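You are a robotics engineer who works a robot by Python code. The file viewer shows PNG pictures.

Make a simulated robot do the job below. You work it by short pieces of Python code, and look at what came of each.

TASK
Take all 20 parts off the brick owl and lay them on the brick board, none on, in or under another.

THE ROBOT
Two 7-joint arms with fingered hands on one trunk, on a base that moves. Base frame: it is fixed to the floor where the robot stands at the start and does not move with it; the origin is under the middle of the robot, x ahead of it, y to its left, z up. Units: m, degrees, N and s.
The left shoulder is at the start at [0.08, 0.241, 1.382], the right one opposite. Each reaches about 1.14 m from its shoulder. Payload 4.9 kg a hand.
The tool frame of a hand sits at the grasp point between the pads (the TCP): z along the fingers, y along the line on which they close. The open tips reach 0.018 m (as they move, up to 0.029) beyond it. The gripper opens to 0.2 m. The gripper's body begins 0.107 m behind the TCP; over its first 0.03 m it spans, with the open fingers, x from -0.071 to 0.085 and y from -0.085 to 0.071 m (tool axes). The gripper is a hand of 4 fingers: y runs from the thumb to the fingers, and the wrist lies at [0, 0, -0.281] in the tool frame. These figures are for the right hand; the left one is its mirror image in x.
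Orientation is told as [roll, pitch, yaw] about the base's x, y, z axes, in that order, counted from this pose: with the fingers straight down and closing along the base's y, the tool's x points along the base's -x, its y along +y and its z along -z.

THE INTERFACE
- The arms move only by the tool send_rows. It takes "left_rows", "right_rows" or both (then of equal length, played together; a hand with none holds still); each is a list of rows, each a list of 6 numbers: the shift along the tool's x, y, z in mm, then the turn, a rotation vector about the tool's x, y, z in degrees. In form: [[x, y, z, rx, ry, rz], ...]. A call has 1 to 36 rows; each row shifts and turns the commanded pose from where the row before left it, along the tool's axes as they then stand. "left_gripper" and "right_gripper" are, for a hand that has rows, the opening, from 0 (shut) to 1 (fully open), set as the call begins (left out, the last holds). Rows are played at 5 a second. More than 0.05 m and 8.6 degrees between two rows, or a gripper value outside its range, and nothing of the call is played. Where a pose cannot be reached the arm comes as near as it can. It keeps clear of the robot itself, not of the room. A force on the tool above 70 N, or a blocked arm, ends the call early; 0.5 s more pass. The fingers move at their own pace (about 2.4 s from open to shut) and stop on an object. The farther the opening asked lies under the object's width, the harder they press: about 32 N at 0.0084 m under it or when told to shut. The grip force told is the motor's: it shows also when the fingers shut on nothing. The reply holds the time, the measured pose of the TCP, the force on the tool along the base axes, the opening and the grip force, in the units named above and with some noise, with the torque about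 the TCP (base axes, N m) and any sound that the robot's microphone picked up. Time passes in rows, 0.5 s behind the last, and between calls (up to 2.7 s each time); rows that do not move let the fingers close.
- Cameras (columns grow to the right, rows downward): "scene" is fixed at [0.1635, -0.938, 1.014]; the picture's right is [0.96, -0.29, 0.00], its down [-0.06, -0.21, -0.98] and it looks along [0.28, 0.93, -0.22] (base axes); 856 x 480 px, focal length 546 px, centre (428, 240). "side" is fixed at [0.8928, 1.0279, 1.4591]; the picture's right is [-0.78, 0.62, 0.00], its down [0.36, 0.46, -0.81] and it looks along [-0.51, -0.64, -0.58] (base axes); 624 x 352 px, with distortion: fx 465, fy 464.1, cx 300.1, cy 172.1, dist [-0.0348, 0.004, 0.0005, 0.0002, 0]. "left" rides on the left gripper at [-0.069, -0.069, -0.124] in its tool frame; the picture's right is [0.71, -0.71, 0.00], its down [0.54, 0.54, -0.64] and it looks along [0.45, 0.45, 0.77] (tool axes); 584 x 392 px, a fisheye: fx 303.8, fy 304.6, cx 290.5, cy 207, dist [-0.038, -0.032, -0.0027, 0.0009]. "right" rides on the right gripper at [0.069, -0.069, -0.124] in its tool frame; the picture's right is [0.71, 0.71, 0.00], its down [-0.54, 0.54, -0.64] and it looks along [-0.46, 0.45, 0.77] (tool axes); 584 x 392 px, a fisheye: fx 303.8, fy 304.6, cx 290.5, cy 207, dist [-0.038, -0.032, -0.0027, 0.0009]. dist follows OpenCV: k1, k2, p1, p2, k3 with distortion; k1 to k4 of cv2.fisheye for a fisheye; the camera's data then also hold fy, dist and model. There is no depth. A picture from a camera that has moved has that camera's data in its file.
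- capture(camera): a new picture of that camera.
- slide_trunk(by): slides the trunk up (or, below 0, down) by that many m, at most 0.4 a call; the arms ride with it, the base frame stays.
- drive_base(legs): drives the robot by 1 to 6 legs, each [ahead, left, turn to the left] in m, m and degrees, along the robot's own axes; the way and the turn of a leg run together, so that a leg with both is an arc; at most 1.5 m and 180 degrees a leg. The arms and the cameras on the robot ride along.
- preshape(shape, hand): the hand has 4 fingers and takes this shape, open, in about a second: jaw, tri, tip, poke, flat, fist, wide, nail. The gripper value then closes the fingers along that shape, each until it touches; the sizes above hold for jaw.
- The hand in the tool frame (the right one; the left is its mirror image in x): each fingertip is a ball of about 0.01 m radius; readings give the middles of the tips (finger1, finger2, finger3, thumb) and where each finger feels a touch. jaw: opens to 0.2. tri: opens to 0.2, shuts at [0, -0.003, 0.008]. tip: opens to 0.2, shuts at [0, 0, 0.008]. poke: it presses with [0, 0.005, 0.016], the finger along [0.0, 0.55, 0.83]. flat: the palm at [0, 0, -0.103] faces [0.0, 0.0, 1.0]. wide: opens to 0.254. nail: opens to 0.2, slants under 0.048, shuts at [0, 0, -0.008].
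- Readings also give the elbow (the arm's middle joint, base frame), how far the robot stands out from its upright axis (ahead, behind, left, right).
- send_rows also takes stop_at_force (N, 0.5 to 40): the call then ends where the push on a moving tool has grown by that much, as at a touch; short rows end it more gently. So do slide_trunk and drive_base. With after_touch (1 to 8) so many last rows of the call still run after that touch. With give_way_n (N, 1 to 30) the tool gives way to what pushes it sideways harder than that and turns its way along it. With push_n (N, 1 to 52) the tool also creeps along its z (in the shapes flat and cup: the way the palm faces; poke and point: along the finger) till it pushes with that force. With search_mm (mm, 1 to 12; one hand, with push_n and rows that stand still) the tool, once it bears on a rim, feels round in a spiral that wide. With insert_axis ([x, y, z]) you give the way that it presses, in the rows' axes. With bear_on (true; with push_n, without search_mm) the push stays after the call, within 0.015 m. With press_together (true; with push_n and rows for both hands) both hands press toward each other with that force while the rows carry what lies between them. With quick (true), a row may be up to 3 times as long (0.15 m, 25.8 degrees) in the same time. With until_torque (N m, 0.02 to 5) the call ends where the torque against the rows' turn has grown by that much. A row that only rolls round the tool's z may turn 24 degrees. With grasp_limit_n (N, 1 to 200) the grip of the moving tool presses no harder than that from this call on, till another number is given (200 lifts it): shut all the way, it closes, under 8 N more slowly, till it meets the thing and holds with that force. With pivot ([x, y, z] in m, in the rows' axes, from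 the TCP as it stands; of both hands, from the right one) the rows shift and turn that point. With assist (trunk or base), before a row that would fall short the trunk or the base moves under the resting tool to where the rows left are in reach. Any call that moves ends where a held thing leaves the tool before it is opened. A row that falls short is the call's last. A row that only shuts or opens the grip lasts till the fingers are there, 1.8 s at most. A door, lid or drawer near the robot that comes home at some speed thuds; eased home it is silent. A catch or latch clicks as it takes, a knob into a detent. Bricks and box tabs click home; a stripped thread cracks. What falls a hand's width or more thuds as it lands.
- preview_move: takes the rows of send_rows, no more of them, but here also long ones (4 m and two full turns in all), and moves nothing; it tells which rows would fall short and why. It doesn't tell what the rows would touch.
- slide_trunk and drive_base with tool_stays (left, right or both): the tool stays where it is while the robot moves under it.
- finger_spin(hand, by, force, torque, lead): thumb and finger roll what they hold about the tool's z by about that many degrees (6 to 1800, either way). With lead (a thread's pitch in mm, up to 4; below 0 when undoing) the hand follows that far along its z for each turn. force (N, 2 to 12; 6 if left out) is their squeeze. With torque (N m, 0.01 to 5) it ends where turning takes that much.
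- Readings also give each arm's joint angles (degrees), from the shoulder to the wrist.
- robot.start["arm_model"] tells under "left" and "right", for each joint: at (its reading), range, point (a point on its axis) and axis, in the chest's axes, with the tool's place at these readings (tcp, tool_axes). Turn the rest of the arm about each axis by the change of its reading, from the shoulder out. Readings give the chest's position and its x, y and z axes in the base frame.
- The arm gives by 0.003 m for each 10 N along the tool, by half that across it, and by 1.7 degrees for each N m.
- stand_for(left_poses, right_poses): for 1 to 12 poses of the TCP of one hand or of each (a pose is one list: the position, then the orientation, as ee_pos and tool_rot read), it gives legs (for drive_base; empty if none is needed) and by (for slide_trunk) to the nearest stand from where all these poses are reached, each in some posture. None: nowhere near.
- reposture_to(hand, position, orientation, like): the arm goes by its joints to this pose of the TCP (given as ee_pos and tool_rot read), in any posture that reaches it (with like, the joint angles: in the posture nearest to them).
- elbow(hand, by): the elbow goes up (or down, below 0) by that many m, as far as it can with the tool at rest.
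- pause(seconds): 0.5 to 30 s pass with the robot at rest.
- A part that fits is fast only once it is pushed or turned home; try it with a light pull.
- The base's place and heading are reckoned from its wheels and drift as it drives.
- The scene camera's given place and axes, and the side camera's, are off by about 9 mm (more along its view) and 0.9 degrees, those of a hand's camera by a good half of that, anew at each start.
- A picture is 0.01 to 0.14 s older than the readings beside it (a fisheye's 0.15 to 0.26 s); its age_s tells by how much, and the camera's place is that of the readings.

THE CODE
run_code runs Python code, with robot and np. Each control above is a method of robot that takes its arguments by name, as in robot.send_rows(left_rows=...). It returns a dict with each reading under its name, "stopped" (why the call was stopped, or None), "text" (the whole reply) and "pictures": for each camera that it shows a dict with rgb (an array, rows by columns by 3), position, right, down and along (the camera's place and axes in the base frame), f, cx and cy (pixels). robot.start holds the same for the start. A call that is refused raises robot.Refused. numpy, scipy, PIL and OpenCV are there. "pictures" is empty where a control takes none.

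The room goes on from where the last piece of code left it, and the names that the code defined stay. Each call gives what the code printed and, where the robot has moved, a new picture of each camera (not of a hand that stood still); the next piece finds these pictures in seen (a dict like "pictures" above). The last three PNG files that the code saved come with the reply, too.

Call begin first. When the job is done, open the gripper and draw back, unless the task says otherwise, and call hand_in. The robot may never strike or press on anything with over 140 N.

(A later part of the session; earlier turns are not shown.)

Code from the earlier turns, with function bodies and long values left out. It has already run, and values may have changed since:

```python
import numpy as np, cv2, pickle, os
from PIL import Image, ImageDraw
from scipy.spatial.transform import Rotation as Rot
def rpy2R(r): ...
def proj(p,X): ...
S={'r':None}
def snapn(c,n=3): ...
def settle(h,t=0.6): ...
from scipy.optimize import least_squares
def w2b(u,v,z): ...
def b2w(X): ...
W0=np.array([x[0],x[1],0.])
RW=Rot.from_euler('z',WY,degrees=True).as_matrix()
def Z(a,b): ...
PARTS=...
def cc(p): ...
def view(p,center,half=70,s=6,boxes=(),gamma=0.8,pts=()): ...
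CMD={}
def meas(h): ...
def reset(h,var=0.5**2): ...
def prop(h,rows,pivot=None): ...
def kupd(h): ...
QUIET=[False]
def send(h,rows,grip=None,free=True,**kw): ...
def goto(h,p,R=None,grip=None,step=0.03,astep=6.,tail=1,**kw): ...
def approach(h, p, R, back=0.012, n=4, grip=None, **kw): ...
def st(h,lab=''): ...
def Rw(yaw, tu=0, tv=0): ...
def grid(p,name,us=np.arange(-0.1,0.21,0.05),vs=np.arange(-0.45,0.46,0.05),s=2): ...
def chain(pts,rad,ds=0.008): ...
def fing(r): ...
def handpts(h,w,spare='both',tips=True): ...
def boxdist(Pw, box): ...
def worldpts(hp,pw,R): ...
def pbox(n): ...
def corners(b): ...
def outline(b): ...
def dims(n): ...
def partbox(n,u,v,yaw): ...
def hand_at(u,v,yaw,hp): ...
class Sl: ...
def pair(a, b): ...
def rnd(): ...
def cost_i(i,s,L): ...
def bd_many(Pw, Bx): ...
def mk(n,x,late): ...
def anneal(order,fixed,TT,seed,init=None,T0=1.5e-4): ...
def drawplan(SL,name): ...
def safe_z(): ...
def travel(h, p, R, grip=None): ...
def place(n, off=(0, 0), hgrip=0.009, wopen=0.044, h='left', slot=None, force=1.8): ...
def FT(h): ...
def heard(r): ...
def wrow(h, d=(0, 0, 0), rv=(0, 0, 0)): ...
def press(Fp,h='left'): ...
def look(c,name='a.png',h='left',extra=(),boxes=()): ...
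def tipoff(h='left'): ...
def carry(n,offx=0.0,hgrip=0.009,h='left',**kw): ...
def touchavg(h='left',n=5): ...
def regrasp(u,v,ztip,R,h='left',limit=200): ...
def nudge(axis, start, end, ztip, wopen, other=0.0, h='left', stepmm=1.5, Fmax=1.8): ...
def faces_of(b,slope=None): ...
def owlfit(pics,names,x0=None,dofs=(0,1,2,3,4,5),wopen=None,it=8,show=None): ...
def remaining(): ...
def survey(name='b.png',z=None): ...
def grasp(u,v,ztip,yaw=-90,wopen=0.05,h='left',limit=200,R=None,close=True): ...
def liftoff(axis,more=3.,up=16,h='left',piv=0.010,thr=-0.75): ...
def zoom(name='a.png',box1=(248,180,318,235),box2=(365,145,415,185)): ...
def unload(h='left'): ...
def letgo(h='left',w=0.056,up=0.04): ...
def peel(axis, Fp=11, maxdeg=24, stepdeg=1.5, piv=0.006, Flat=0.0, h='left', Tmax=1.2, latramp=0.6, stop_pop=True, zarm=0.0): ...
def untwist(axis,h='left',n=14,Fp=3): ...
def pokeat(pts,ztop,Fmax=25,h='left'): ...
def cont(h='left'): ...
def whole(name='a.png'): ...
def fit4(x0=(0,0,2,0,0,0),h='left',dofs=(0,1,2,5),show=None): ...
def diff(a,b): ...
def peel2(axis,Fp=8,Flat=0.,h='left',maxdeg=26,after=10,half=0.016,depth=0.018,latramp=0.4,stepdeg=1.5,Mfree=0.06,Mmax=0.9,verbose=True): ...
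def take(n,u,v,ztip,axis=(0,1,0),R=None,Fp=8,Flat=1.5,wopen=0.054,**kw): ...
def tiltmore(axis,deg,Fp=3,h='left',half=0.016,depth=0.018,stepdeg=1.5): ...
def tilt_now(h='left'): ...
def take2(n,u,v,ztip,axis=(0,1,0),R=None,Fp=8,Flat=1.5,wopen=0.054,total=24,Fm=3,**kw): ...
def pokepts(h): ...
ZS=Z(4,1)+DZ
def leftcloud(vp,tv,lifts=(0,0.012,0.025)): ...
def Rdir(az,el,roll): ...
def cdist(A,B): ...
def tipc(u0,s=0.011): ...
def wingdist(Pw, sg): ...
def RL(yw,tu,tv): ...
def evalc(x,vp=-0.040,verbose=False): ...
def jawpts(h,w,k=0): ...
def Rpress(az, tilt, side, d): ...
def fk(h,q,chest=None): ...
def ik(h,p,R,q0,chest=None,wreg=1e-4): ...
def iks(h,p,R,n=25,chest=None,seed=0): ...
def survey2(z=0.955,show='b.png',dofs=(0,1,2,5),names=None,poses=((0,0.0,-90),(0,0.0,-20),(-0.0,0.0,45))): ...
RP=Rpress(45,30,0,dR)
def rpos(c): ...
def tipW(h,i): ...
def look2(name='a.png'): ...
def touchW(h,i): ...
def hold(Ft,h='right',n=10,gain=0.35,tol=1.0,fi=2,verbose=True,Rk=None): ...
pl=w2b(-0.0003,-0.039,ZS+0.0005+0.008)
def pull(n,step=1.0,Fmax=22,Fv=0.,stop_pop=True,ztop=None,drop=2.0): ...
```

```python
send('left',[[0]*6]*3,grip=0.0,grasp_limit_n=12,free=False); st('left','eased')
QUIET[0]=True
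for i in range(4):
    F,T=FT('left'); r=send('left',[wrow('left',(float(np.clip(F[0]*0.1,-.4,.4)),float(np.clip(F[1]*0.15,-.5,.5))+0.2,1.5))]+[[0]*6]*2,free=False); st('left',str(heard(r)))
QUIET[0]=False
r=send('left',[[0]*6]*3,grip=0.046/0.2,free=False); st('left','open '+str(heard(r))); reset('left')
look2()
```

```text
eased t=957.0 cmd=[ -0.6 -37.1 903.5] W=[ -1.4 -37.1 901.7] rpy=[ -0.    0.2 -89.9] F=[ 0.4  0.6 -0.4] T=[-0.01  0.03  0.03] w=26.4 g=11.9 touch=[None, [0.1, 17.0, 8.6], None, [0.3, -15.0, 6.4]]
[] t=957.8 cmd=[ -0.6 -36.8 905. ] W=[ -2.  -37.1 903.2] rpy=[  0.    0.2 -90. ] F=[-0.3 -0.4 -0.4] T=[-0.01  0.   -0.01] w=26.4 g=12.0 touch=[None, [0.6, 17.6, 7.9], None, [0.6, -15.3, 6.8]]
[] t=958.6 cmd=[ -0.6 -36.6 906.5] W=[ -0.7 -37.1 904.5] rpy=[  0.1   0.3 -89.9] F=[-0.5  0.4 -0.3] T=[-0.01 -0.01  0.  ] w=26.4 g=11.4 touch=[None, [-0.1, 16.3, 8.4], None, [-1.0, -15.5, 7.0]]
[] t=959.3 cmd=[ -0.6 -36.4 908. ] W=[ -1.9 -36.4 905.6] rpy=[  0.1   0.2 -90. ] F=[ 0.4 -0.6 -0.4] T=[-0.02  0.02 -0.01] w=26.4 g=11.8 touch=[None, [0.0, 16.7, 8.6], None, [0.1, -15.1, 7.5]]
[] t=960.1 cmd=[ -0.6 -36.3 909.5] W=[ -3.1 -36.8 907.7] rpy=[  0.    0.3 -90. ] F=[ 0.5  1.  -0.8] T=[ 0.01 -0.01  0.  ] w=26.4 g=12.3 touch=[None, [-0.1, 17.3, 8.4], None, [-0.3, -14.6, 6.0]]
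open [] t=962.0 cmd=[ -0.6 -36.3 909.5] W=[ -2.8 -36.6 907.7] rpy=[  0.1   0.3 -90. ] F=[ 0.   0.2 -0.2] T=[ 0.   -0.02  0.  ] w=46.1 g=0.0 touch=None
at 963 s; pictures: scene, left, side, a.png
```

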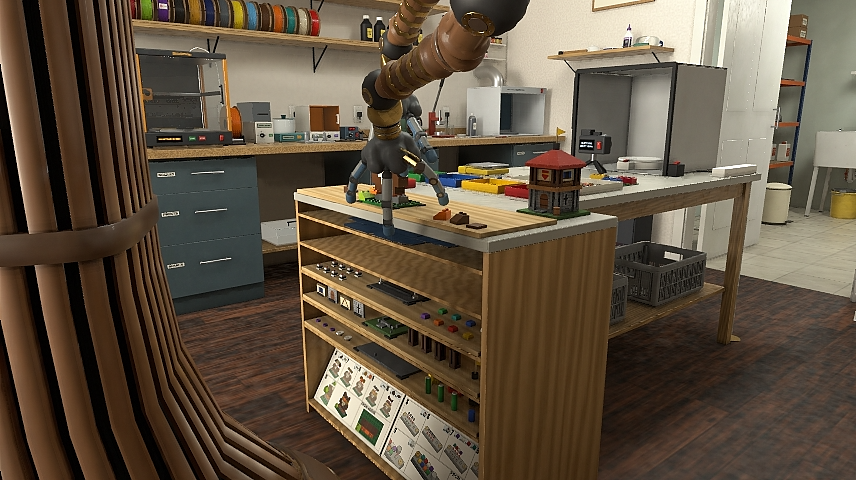

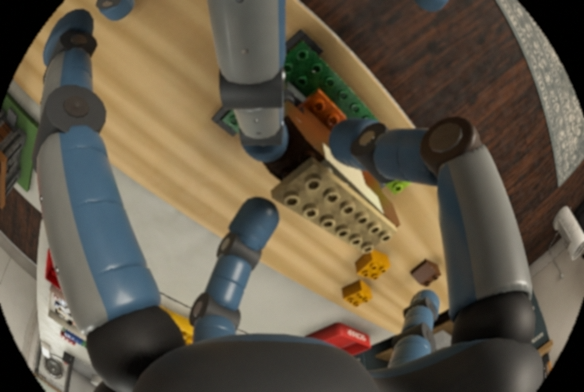

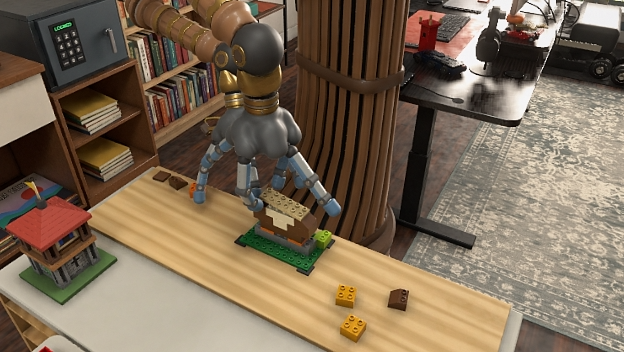

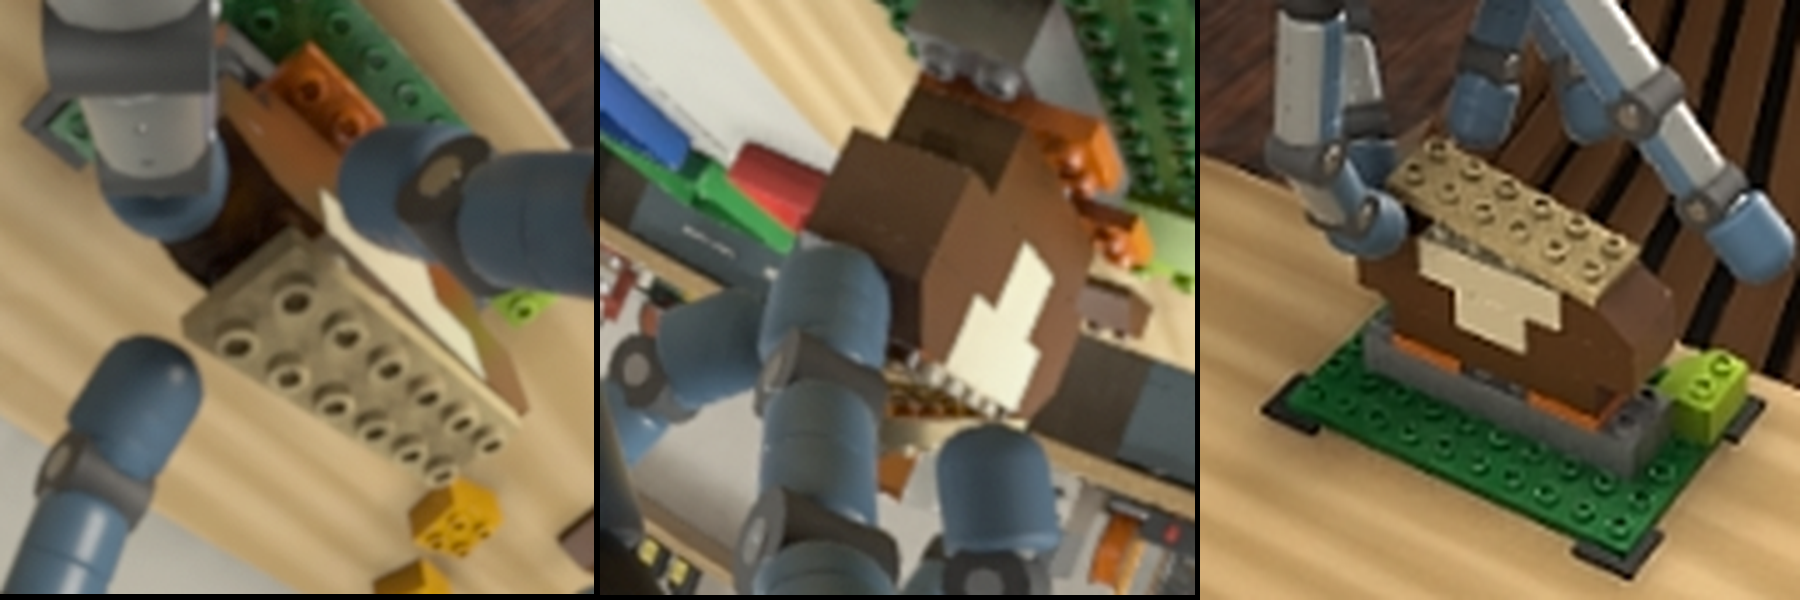

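```python
goto('left',w2b(0,0.0,0.935),Rw(-90),step=0.008); settle('left',0.6)
q=snapn('left',3); q['w']=S['r']['left_grip_width']
def tanpts(th,d=(0,0,0)):
    Rm=Rot.from_rotvec([-th,0,0],degrees=True).as_matrix(); Hh=np.array([0,0.048,ZS])
    f=lambda P:(np.array(P,float)@Rm.T+Hh+d)
    top=f([[a,b,.0064] for a,b in((-.016,0),(.016,0),(.016,-.096),(-.016,-.096))]); bot=f([[a,b,0] for a,b in((-.016,0),(.016,0),(.016,-.096),(-.016,-.096))])
    studs=f([[a,-.008-.016*i,.0064+.004] for a in(-.008,.008) for i in range(6)]); return top,bot,studs
im=view(q,w2b(0,0,0.875),100,5,[PARTS[n] for n in('wingR','cr4','br3R','wingL')]); x0,y0,s=im.info['o']; d=ImageDraw.Draw(im)
top,bot,studs=tanpts(11)
P=lambda X:[((a+.5-x0)*s,(b+.5-y0)*s) for a,b in proj(cc(q),W0+np.array(X)@RW.T)]
d.line(P(list(top)+[top[0]]),fill=(255,0,0))
for a,b in P(studs): d.ellipse((a-2,b-2,a+2,b+2),fill=(255,0,0))
im.save('a.png'); st('left')
print(owlfit([q],[n for n in remaining() if n!='tan'],dofs=(0,1,2)))
```

```text
t=964.9 cmd=[  0.9   0.2 934.5] W=[  1.8   0.5 934. ] rpy=[  0.2  -0.4 -90. ] F=[-0.   0.1 -0.1] T=[ 0.01 -0.01  0.01] w=46.1 g=0.1 touch=None
[-1.9434  0.7493 10.0125  0.      0.      0.    ]
at 965 s; pictures: scene, left, side, a.png
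```

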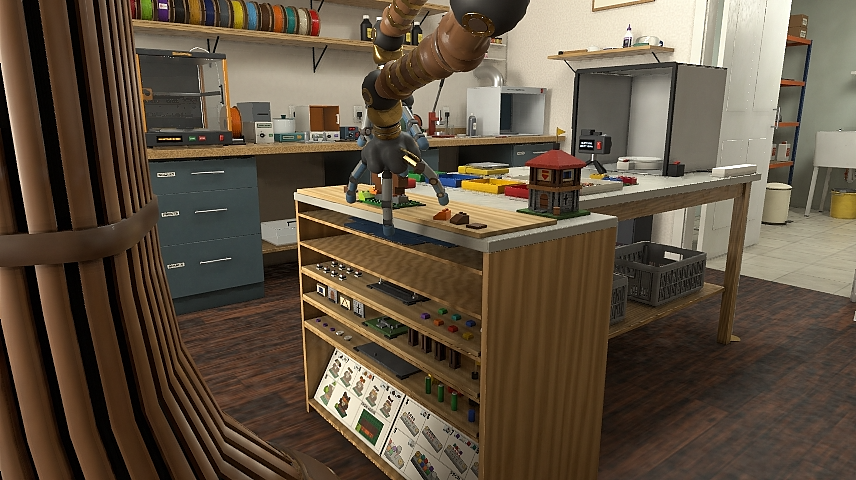

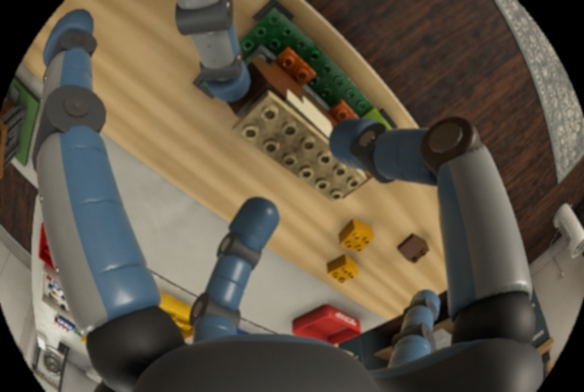

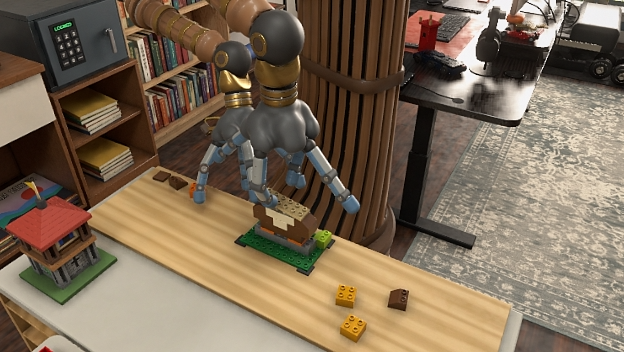

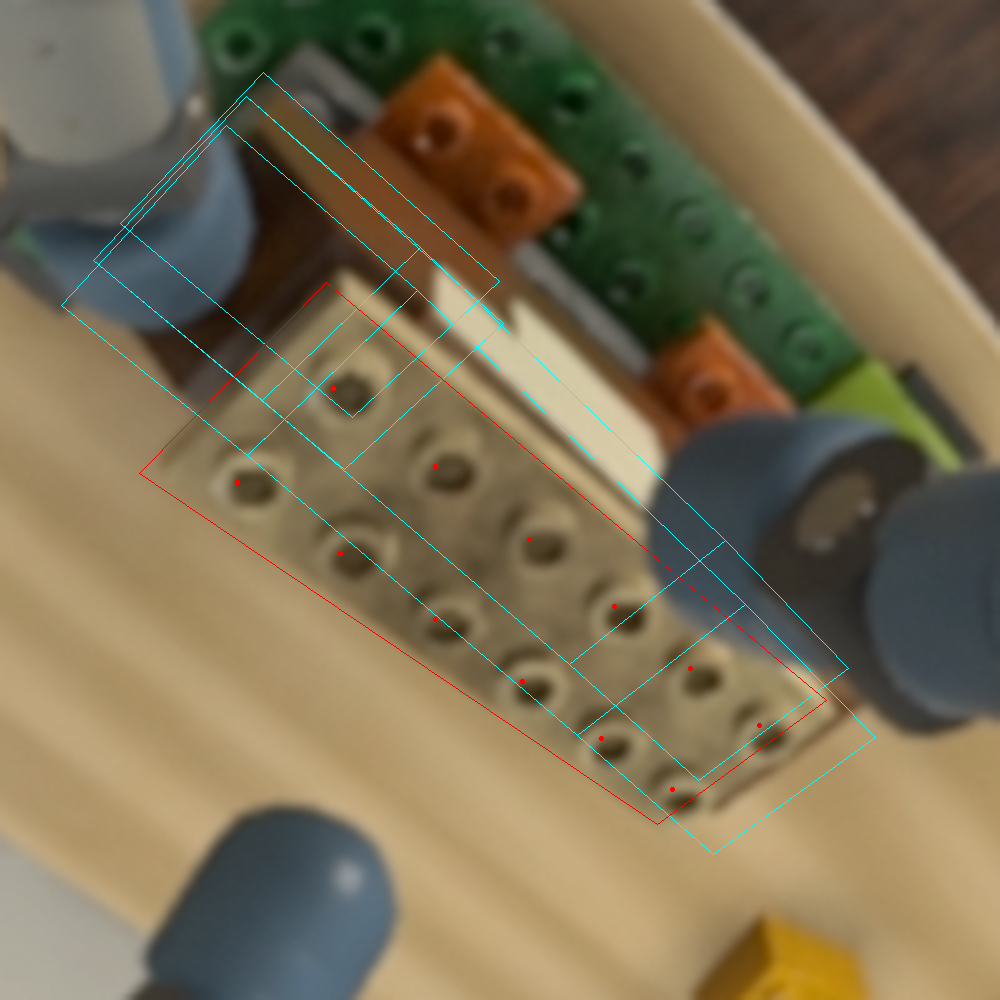

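```python
px=np.array([(770,737),(702,680),(627,617),(545,548),(452,473),(352,393),(684,799),(612,746),(535,690),(448,627),(355,560),(252,487)],float)/s+[x0-.5,y0-.5]
def f(x): return (proj(cc(q),W0+tanpts(x[0],x[1:]/1000)[2]@RW.T)-px).ravel()
sol=least_squares(f,[11,0,0,0]); print(sol.x,np.abs(sol.fun).max())
th=sol.x[0]; dd=sol.x[1:]/1000
mid=np.array([0,-0.048,0.0032])@Rot.from_rotvec([-th,0,0],degrees=True).as_matrix().T+[0,0.048,ZS]+dd; print(mid)
```

```text
[ 9.5918 -0.0319  2.8887  0.2344] 0.561035701109688
[-0.      0.0041  0.8933]
at 965 s; pictures: none, as the robot has not moved
```

```python
Rt=RL(0,0,-th); nrm=-(RW.T@Rt)[:,2]
pt=w2b(*(mid-nrm*0.0013+nrm*0.008))
r=approach('left',pt,Rt,back=0.024,n=4,stop_at_force=3); settle('left',0.5); st('left','at'); print(b2w(pt))
send('left',[[0]*6]*3,grip=0.0,grasp_limit_n=14,free=False); st('left','shut'); print(touchW('left',1),touchW('left',3))
QUIET[0]=True
for i in range(9):
    F,T=FT('left'); c=CMD['left']; pv=c['R'].T@(w2b(0,0.051,ZS)-c['p'])
    r=send('left',[wrow('left',np.clip((F-[0,0,0.3])*0.15,-.5,.5),(-2,0,0))]+[[0]*6]*2,free=False,pivot=[float(x) for x in pv]); st('left',str(heard(r)))
    if r['stopped'] or S['r']['left_grip_width']<0.023: break
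QUIET[0]=False
look2()
```

```text
at t=969.5 cmd=[  0.    5.1 899.7] W=[  0.1   4.9 898.8] rpy=[  0.   -9.7 -90.1] F=[ 0.  -0.1  0.1] T=[-0.03  0.01  0.02] w=46.1 g=0.1 touch=None
[-0.      0.0052  0.9   ]
shut t=971.6 cmd=[  0.    5.1 899.7] W=[  0.2   4.9 898.6] rpy=[  0.   -9.7 -90.1] F=[ 0.5 -0.   0.2] T=[ 0.01 -0.01  0.01] w=27.6 g=14.4 touch=[None, [0.4, 15.4, 8.1], None, [0.8, -16.0, 7.4]]
[ 15.6   3.9 890.5] [-15.8   4.5 891.2]
[] t=972.5 cmd=[  0.1   5.8 901.3] W=[  0.8   5.4 900.2] rpy=[ -0.1 -11.4 -90. ] F=[ 0.  -0.  -0.4] T=[ 0.02  0.02 -0.02] w=27.6 g=14.2 touch=[None, [0.3, 15.7, 7.6], None, [-0.1, -15.8, 8.2]]
[] t=973.1 cmd=[  0.1   6.5 902.8] W=[  1.2   5.7 902.5] rpy=[  0.  -13.4 -90. ] F=[-0.5  0.5 -0.1] T=[-0.01  0.03 -0.04] w=27.6 g=14.2 touch=[None, [1.6, 15.9, 7.6], None, [-0.3, -16.6, 7.8]]
[] t=973.8 cmd=[  0.    7.3 904.3] W=[ -0.6   6.4 904.2] rpy=[  0.1 -15.5 -90. ] F=[-0.3 -0.6 -0.7] T=[ 0.03 -0.   -0.01] w=27.6 g=14.2 touch=[None, [0.0, 15.5, 8.0], None, [0.8, -16.1, 8.2]]
[] t=974.6 cmd=[ -0.    8.  905.6] W=[  0.6   8.  905.9] rpy=[ -0.1 -17.5 -90. ] F=[ 0.4  0.3 -0.4] T=[-0.03  0.02 -0.03] w=27.6 g=14.0 touch=[None, [-0.6, 15.2, 8.2], None, [-0.1, -15.5, 7.2]]
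[] t=975.3 cmd=[  0.    8.9 907. ] W=[  0.4   8.3 906.8] rpy=[ -0.  -19.5 -90.1] F=[ 0.4 -0.3  0.2] T=[ 0.    0.01 -0.01] w=27.6 g=14.1 touch=[None, [0.0, 15.0, 7.1], None, [-0.1, -15.6, 8.3]]
[] t=976.0 cmd=[  0.1   9.8 908.5] W=[  0.8  11.  908.3] rpy=[  0.  -21.7 -90.1] F=[ 0.3 -0.4 -0. ] T=[ 0.   -0.02 -0.01] w=27.6 g=14.0 touch=[None, [0.0, 14.8, 6.9], None, [-0.3, -16.5, 8.0]]
[] t=976.7 cmd=[  0.1  10.7 909.8] W=[  1.2  11.5 909.1] rpy=[ -0.1 -23.3 -90.1] F=[-0.3 -0.2 -0.3] T=[0.   0.   0.02] w=27.6 g=14.0 touch=[None, [0.2, 15.0, 8.2], None, [0.1, -16.6, 7.7]]
[] t=977.5 cmd=[  0.1  11.6 911.1] W=[  1.1  12.  910.1] rpy=[  0.3 -25.4 -90.2] F=[-0.7 -0.  -0. ] T=[ 0.01 -0.    0.02] w=27.7 g=14.7 touch=[None, [0.2, 14.6, 8.2], None, [0.2, -16.4, 8.4]]
[] t=978.2 cmd=[ -0.   12.7 912.4] W=[  0.5  13.6 910.5] rpy=[  0.2 -27.5 -90.1] F=[-0.2 -0.1 -0.1] T=[ 0.01  0.01 -0.02] w=27.8 g=14.1 touch=[None, [0.1, 15.1, 7.5], None, [0.5, -16.1, 7.1]]
at 979 s; pictures: scene, left, side, a.png
```

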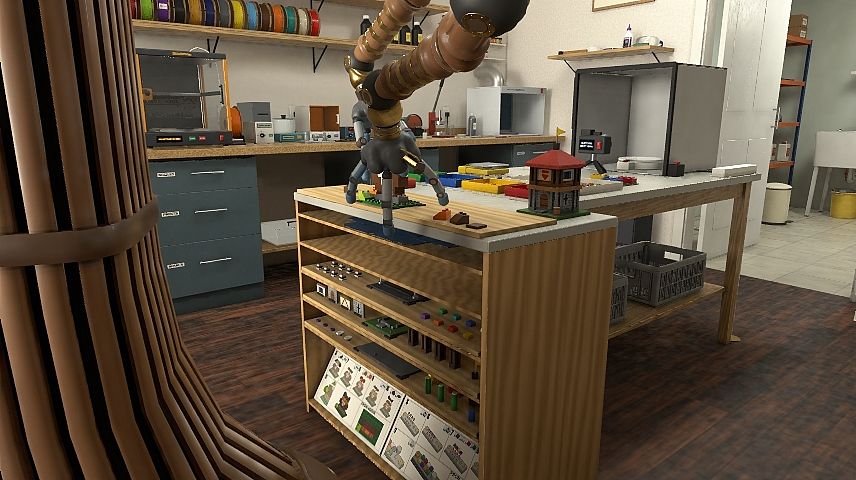

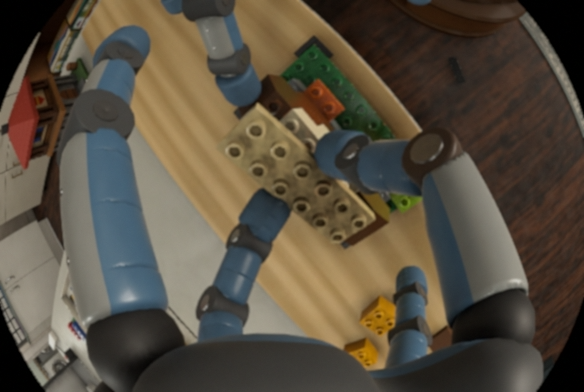

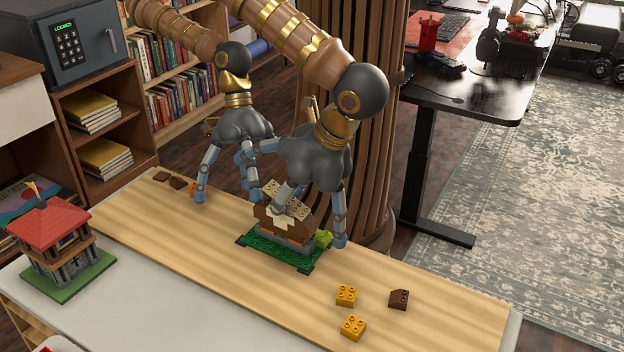

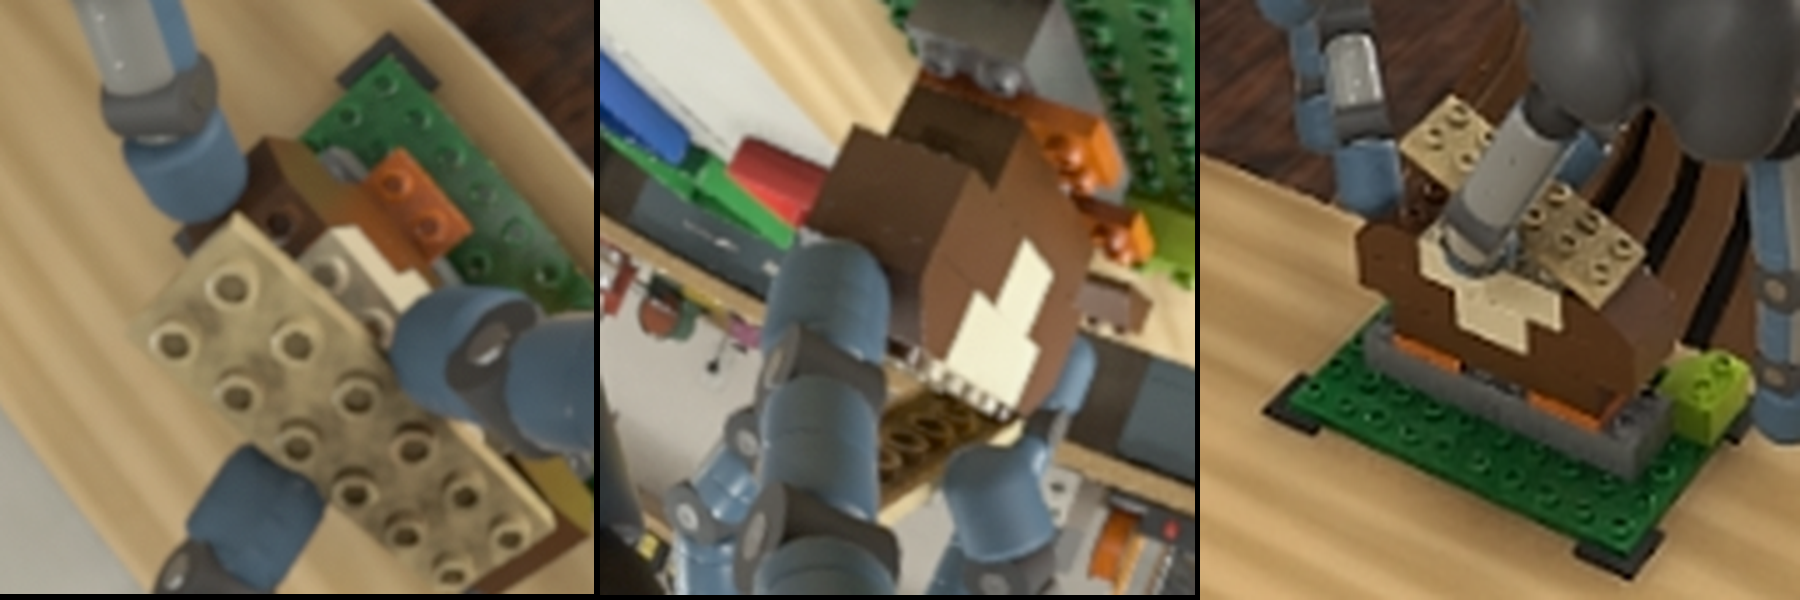

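```python
ok=liftoff((-1,0,0),more=0,up=24)
if ok:
    goto('left',CMD['left']['p']+[0,0,0.015],step=0.005)
    for Ft in((0,-8,13),(0,-3,4),(0,-0.5,0.7)): hold(Ft,n=5,gain=0.5,tol=1.5,verbose=False); st('right')
    reset('right'); goto('right',rpos(tipc(-0.001)+[-0.004,-0.012,0.012]),RP,step=0.005); goto('right',rpos(tipc(-0.001)+[-0.11,-0.10,0.05]),RP,step=0.02)
    goto('right',np.array([0.50,-0.05,1.0]),RP,step=0.03); st('right'); st('left')
whole('b.png')
```

```text
lift Fz [0.3, -0.1, 0.0, -0.1, 0.2, 0.0, -0.3]
lifted t=986.5 cmd=[  0.   12.6 922.4] W=[  0.1  13.  921.7] rpy=[  0.2 -27.5 -90. ] F=[ 0.2 -0.  -0.3] T=[0.01 0.01 0.  ] w=27.7 g=13.7 touch=[None, [-0.2, 14.9, 8.4], None, [0.5, -15.7, 8.5]]
 t=992.5 cmd=[ -72.8 -134.2  824.9] W=[ -70.5 -134.3  831.9] rpy=[ -0.3 -29.1  45.4] F=[ 0.4 -8.8 14.4] T=[ 1.55 -1.05 -0.63] w=199.1 g=0.0 touch=[None, None, [-116.3, 5.6, 15.7], None]
 t=996.9 cmd=[ -71.5 -135.   830.1] W=[ -70.9 -135.2  832.7] rpy=[ -0.3 -29.4  45.4] F=[ 1.  -2.8  4.7] T=[ 0.55 -0.39 -0.19] w=199.0 g=0.0 touch=[None, None, [-116.0, 5.0, 16.0], None]
 t=998.7 cmd=[ -71.1 -135.9  831.9] W=[ -70.7 -135.5  830. ] rpy=[ -0.  -29.7  45.4] F=[-0.3 -1.2  1.8] T=[ 0.14 -0.08 -0.07] w=199.2 g=0.0 touch=[None, None, [-115.5, 6.6, 15.8], None]
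 t=1004.7 cmd=[-172.2 -489.2 1000.3] W=[-172.  -489.6 1000.5] rpy=[  0.1 -29.7  45. ] F=[ 0.6 -0.4 -0.1] T=[-0.02 -0.02  0.  ] w=199.2 g=0.2 touch=None
 t=1004.7 cmd=[  0.   12.6 937.4] W=[  0.8  13.1 937.2] rpy=[ -0.1 -27.5 -89.9] F=[-0.5  0.2 -0.1] T=[-0.04  0.01 -0.03] w=27.8 g=14.1 touch=[None, [-0.3, 14.8, 8.5], None, [-0.3, -16.5, 7.5]]
at 1005 s; pictures: scene, right, left, side, b.png
```

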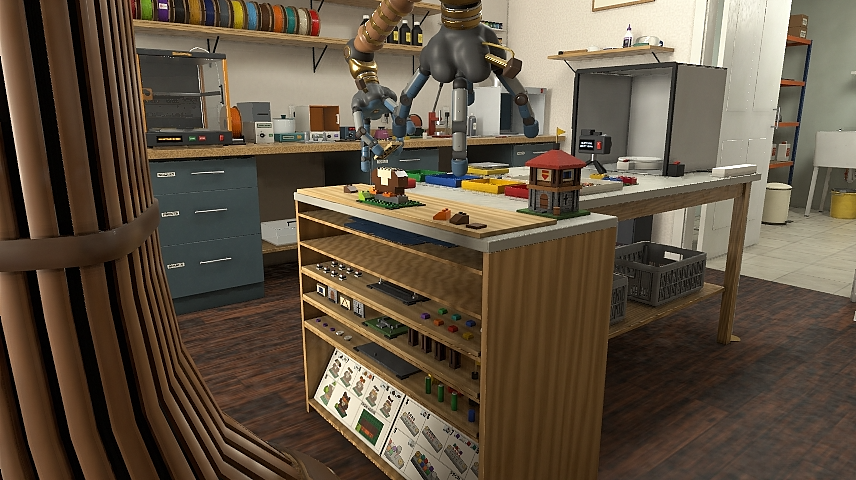

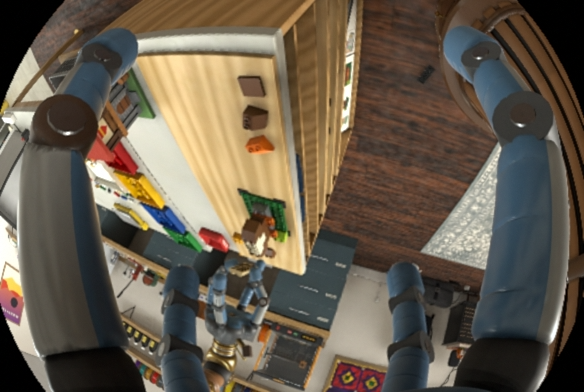

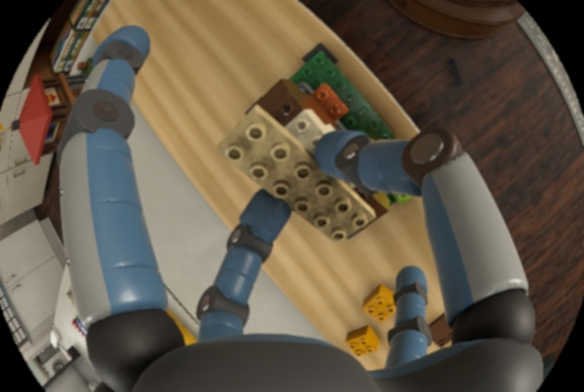

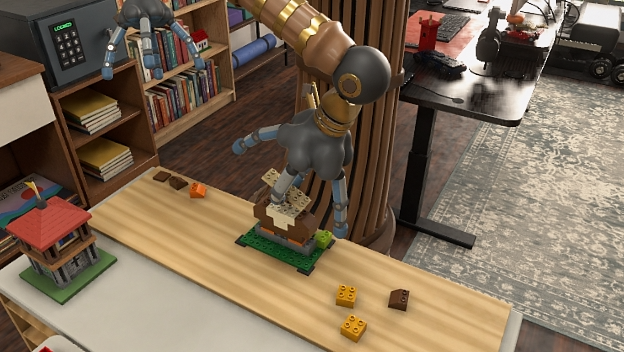

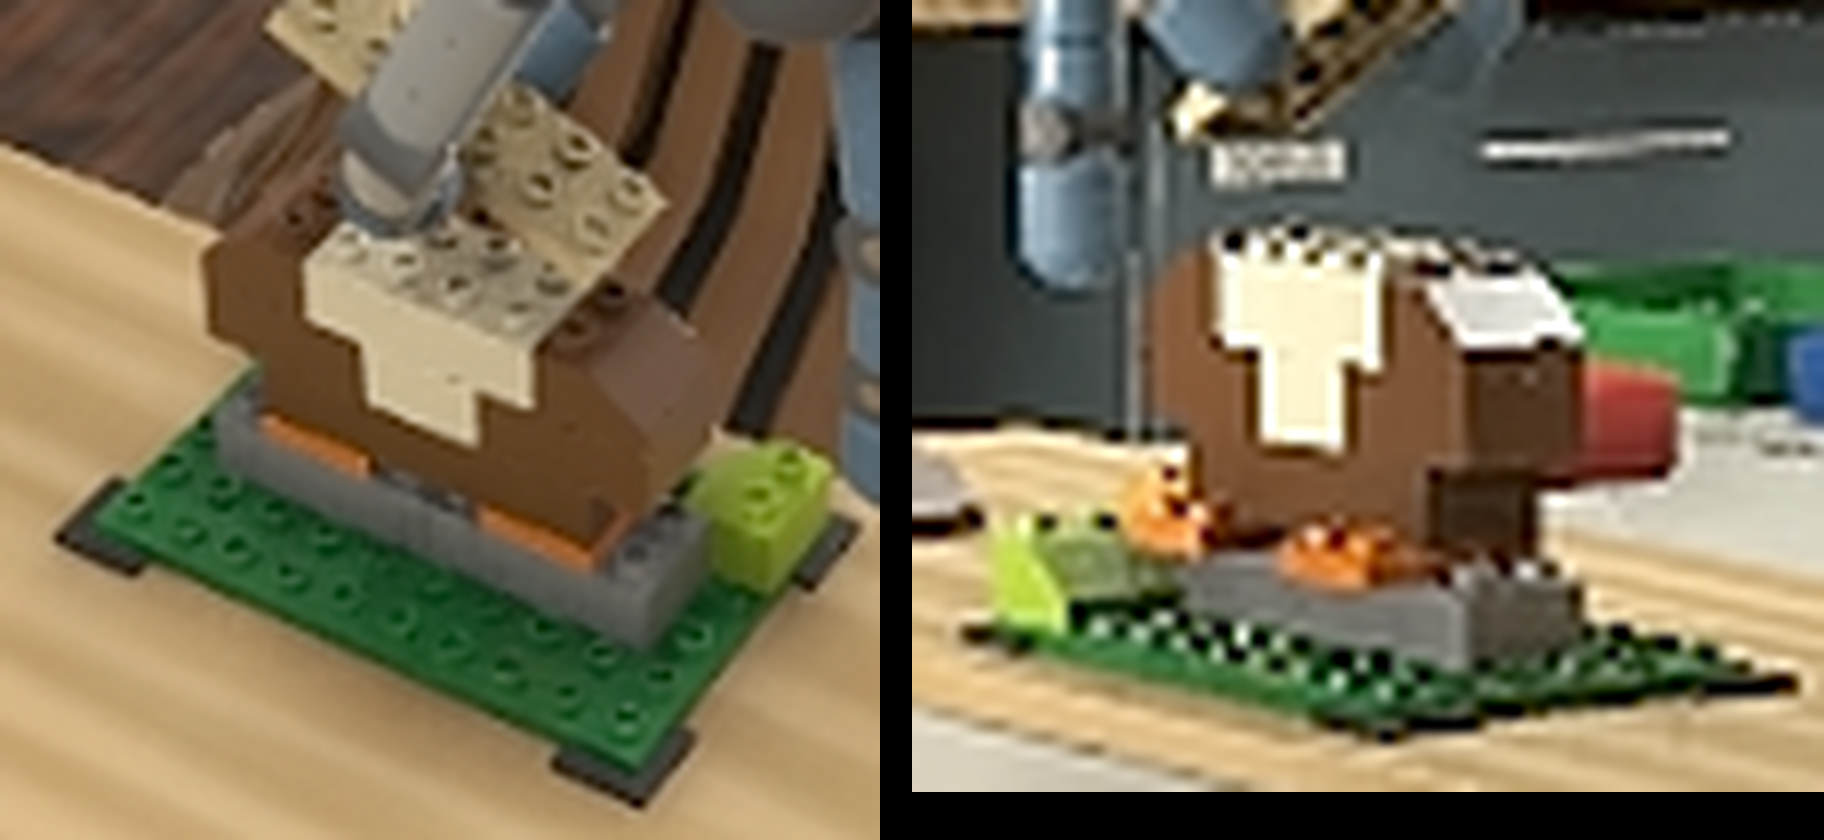

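```python
goto('right',np.array([0.56,-0.40,1.08]),rpy2R([0,0,65]),step=0.03)
ok=carry('tan',offx=0.0,hgrip=0.002); print(ok); S['pim'].resize((600,600)).save('a.png')
```

```text
carry t=1011.5 cmd=[  0.3  12.7 955.1] W=[  0.7  12.7 955.4] rpy=[  0.2  -0.2 -90.3] F=[0.1 0.3 0.1] T=[-0.03 -0.01 -0.03] w=27.9 g=12.4 touch=[None, [0.9, 15.1, 8.1], None, [-0.4, -16.7, 8.4]]
down True t=1020.5 cmd=[ 128.2 -156.5  810.8] W=[ 128.2 -156.5  810.8] rpy=[ -0.2   0.1 -89.4] F=[1.4 1.7 1.9] T=[-0.04 -0.05  0.01] w=27.7 g=12.0 touch=[None, [0.5, 15.2, 9.4], None, [0.1, -16.9, 8.3]]
open t=1022.4 cmd=[ 128.2 -156.5  810.8] W=[ 128.2 -156.8  811.3] rpy=[ -0.2   0.1 -89.5] F=[ 0.2 -0.   1.2] T=[ 0.   -0.09  0.  ] w=42.4 g=0.1 touch=[None, [-2.6, 14.2, 13.1], None, None]
True
at 1025 s; pictures: scene, right, left, side, a.png
```

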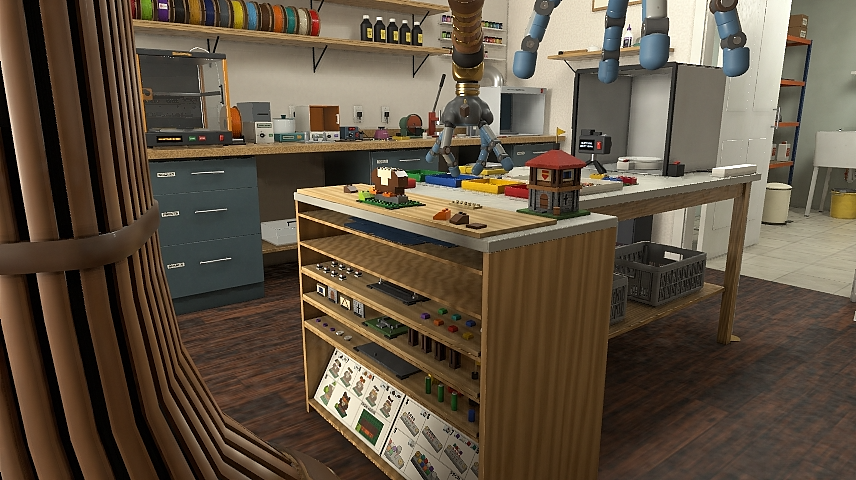

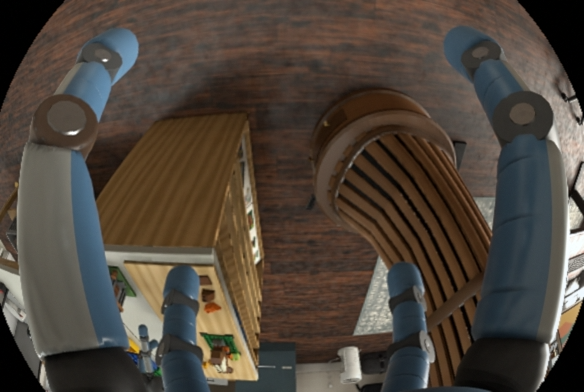

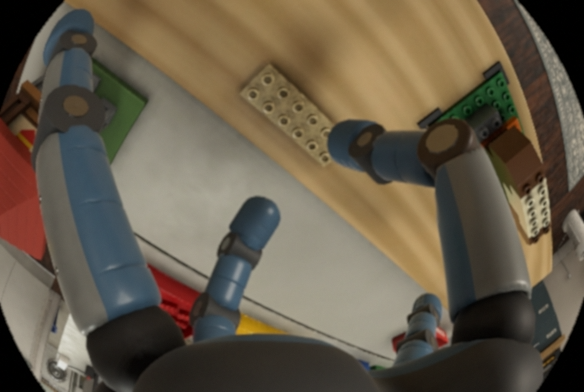

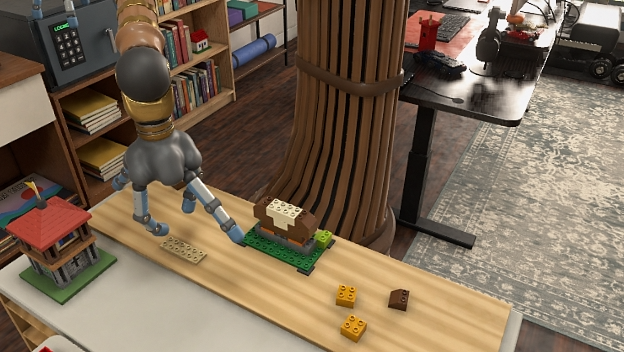

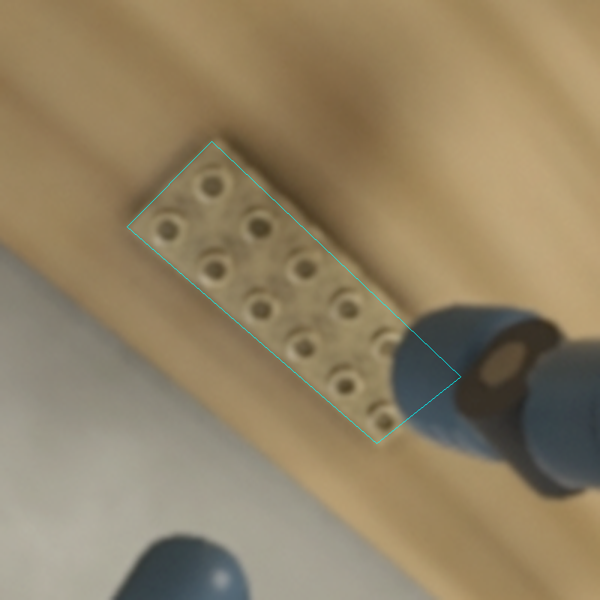

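```python
goto('left',np.r_[CMD['left']['p'][:2],0.955],step=0.03); send('left',[[0]*6]*3,grip=0.6)
x=survey2(poses=((0,0,-90),(0,0,-10)),show=None); OFF=x[:2]/1000
ok=take2('wingR',OFF[0],-0.045+OFF[1],Z(3,1)+0.009)
print(ok); whole('b.png')
```

```text
owl [-1.06  1.24  3.72  0.    0.   -0.01]
at t=1042.8 cmd=[ -1.  -43.8 879. ] W=[ -0.9 -44.1 879.1] rpy=[  0.1  -0.  -90. ] F=[0.2 0.8 0. ] T=[ 0.02  0.   -0.04] w=54.2 g=0.1 touch=None
shut t=1044.9 cmd=[ -1.  -43.8 879. ] W=[ -1.  -44.3 878.9] rpy=[  0.2  -0.1 -90. ] F=[-0.   0.1  0.1] T=[ 0.05 -0.05  0.02] w=26.5 g=32.4 touch=[None, [-0.4, 16.6, 7.5], None, [-0.4, -14.6, 6.7]]
pressed t=1047.1 cmd=[ -1.  -43.8 874. ] W=[ -1.2 -43.5 878. ] rpy=[  0.1   0.2 -89.9] F=[ 1.  -1.8  8.8] T=[ 0.12 -0.02  0.02] w=26.1 g=31.9 touch=[None, [0.0, 16.1, 8.3], [110.1, -0.1, 8.4], [-0.4, -14.2, 7.3]]
   a=1.5 Fl=-0.1 Fz=6.0 M=0.02 w=26.1 z=877.5 
   a=3.0 Fl=1.2 Fz=6.5 M=0.08 w=26.4 z=876.5 
   a=4.5 Fl=2.0 Fz=7.5 M=0.07 w=26.8 z=876.5 
   a=6.0 Fl=0.7 Fz=7.2 M=0.15 w=26.9 z=877.3 
   a=7.5 Fl=2.0 Fz=8.0 M=0.08 w=27.5 z=877.3 pop
   a=9.0 Fl=1.5 Fz=6.2 M=0.09 w=27.5 z=877.8 
   a=10.5 Fl=1.1 Fz=7.8 M=0.09 w=27.4 z=877.7 
   a=12.0 Fl=1.2 Fz=7.5 M=0.09 w=27.6 z=877.3 
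   a=13.5 Fl=3.2 Fz=7.9 M=0.08 w=27.6 z=877.3 
   a=15.0 Fl=2.2 Fz=9.6 M=0.00 w=27.4 z=877.9 
   a=16.5 Fl=1.2 Fz=9.7 M=-0.01 w=27.3 z=877.8 
  more [(-1.2, 8.1, 0.12, ''), (-2.0, 7.5, 0.09, ''), (-1.3, 6.4, 0.13, ''), (1.1, 6.1, 0.07, ''), (1.1, 5.0, 0.06, '')]
  lift Fz [3.0, 1.5, 0.3, -0.1, 0.1, 0.2, -0.2, 0.2, 0.0]
lifted t=1069.5 cmd=[  5.7 -44.  892.3] W=[  7.  -45.3 892.7] rpy=[-23.8   0.1 -90. ] F=[0.1 0.4 0. ] T=[0.01 0.01 0.01] w=26.2 g=32.4 touch=[None, [-0.1, 16.4, 7.5], None, [0.3, -16.1, 7.2]]
True
at 1070 s; pictures: scene, left, side, b.png
```

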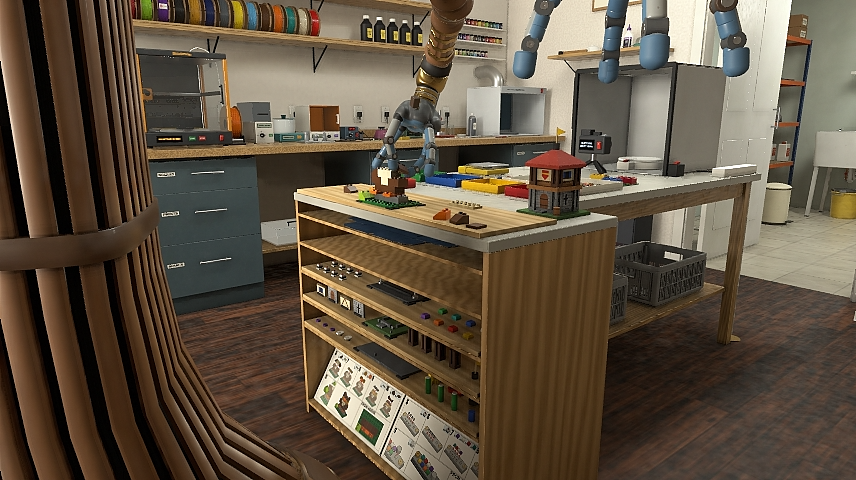

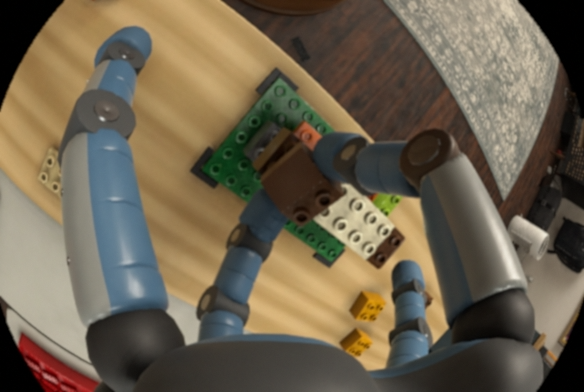

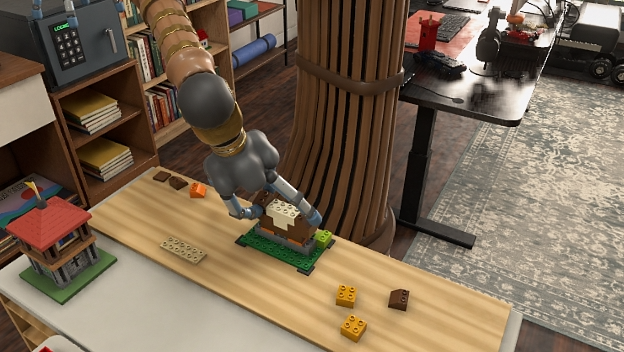

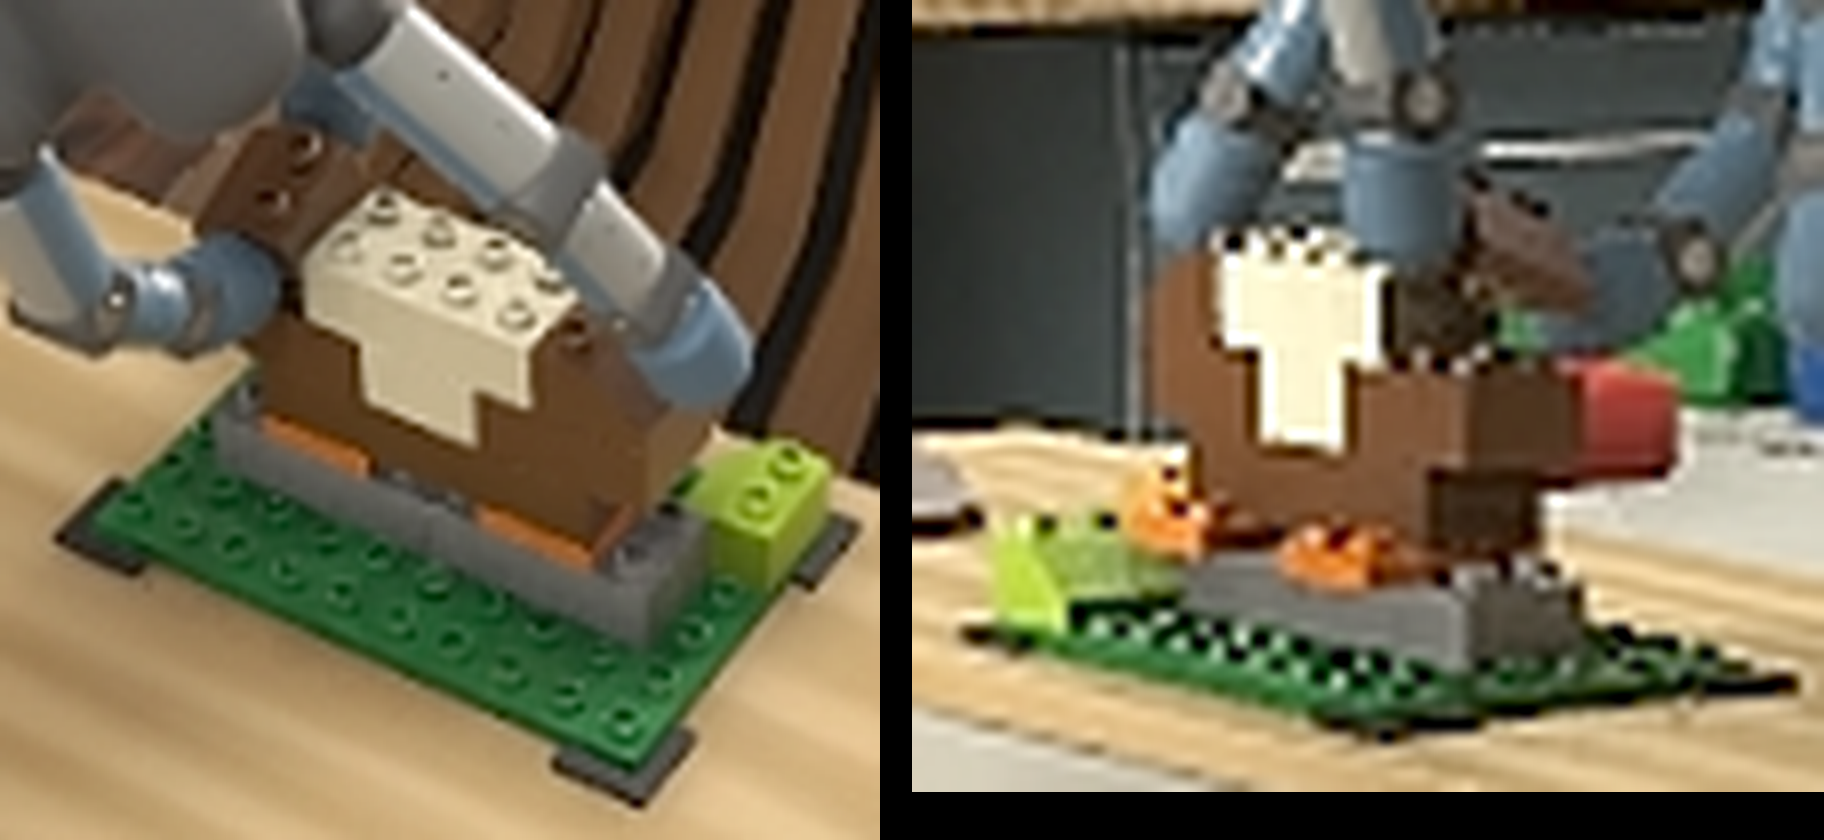

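```python
ok=carry('wingR',offx=-0.002,hgrip=0.009); print(ok); S['pim'].resize((500,500)).save('a.png')
goto('left',np.r_[CMD['left']['p'][:2],0.945],step=0.03); send('left',[[0]*6]*3,grip=0.6)
x=survey2(z=0.945,show='b.png')
```

```text
carry t=1073.2 cmd=[  5.7 -44.  955.6] W=[  5.5 -43.5 955.6] rpy=[  0.    0.  -90.1] F=[-0.1  0.1  0.1] T=[ 0.02  0.02 -0.01] w=25.2 g=12.7 touch=[None, [-1.3, 13.8, 7.7], None, [0.7, -16.7, 8.7]]
down True t=1082.2 cmd=[101.9 126.9 812. ] W=[101.9 126.9 812. ] rpy=[ 0.   0.2 -9.7] F=[ 1.  -0.6  0.3] T=[ 0.01 -0.03 -0.03] w=25.5 g=11.6 touch=[None, [0.4, 17.7, 8.7], None, [0.0, -15.0, 8.0]]
open t=1084.1 cmd=[101.9 126.9 812. ] W=[101.8 126.9 811.7] rpy=[-0.   0.2 -9.7] F=[-0.1 -0.2  0.5] T=[ 0.    0.01 -0.02] w=44.6 g=0.0 touch=None
True
owl [-0.78  2.02  0.67  0.    0.   -0.22]
at 1099 s; pictures: scene, left, side, a.png
```

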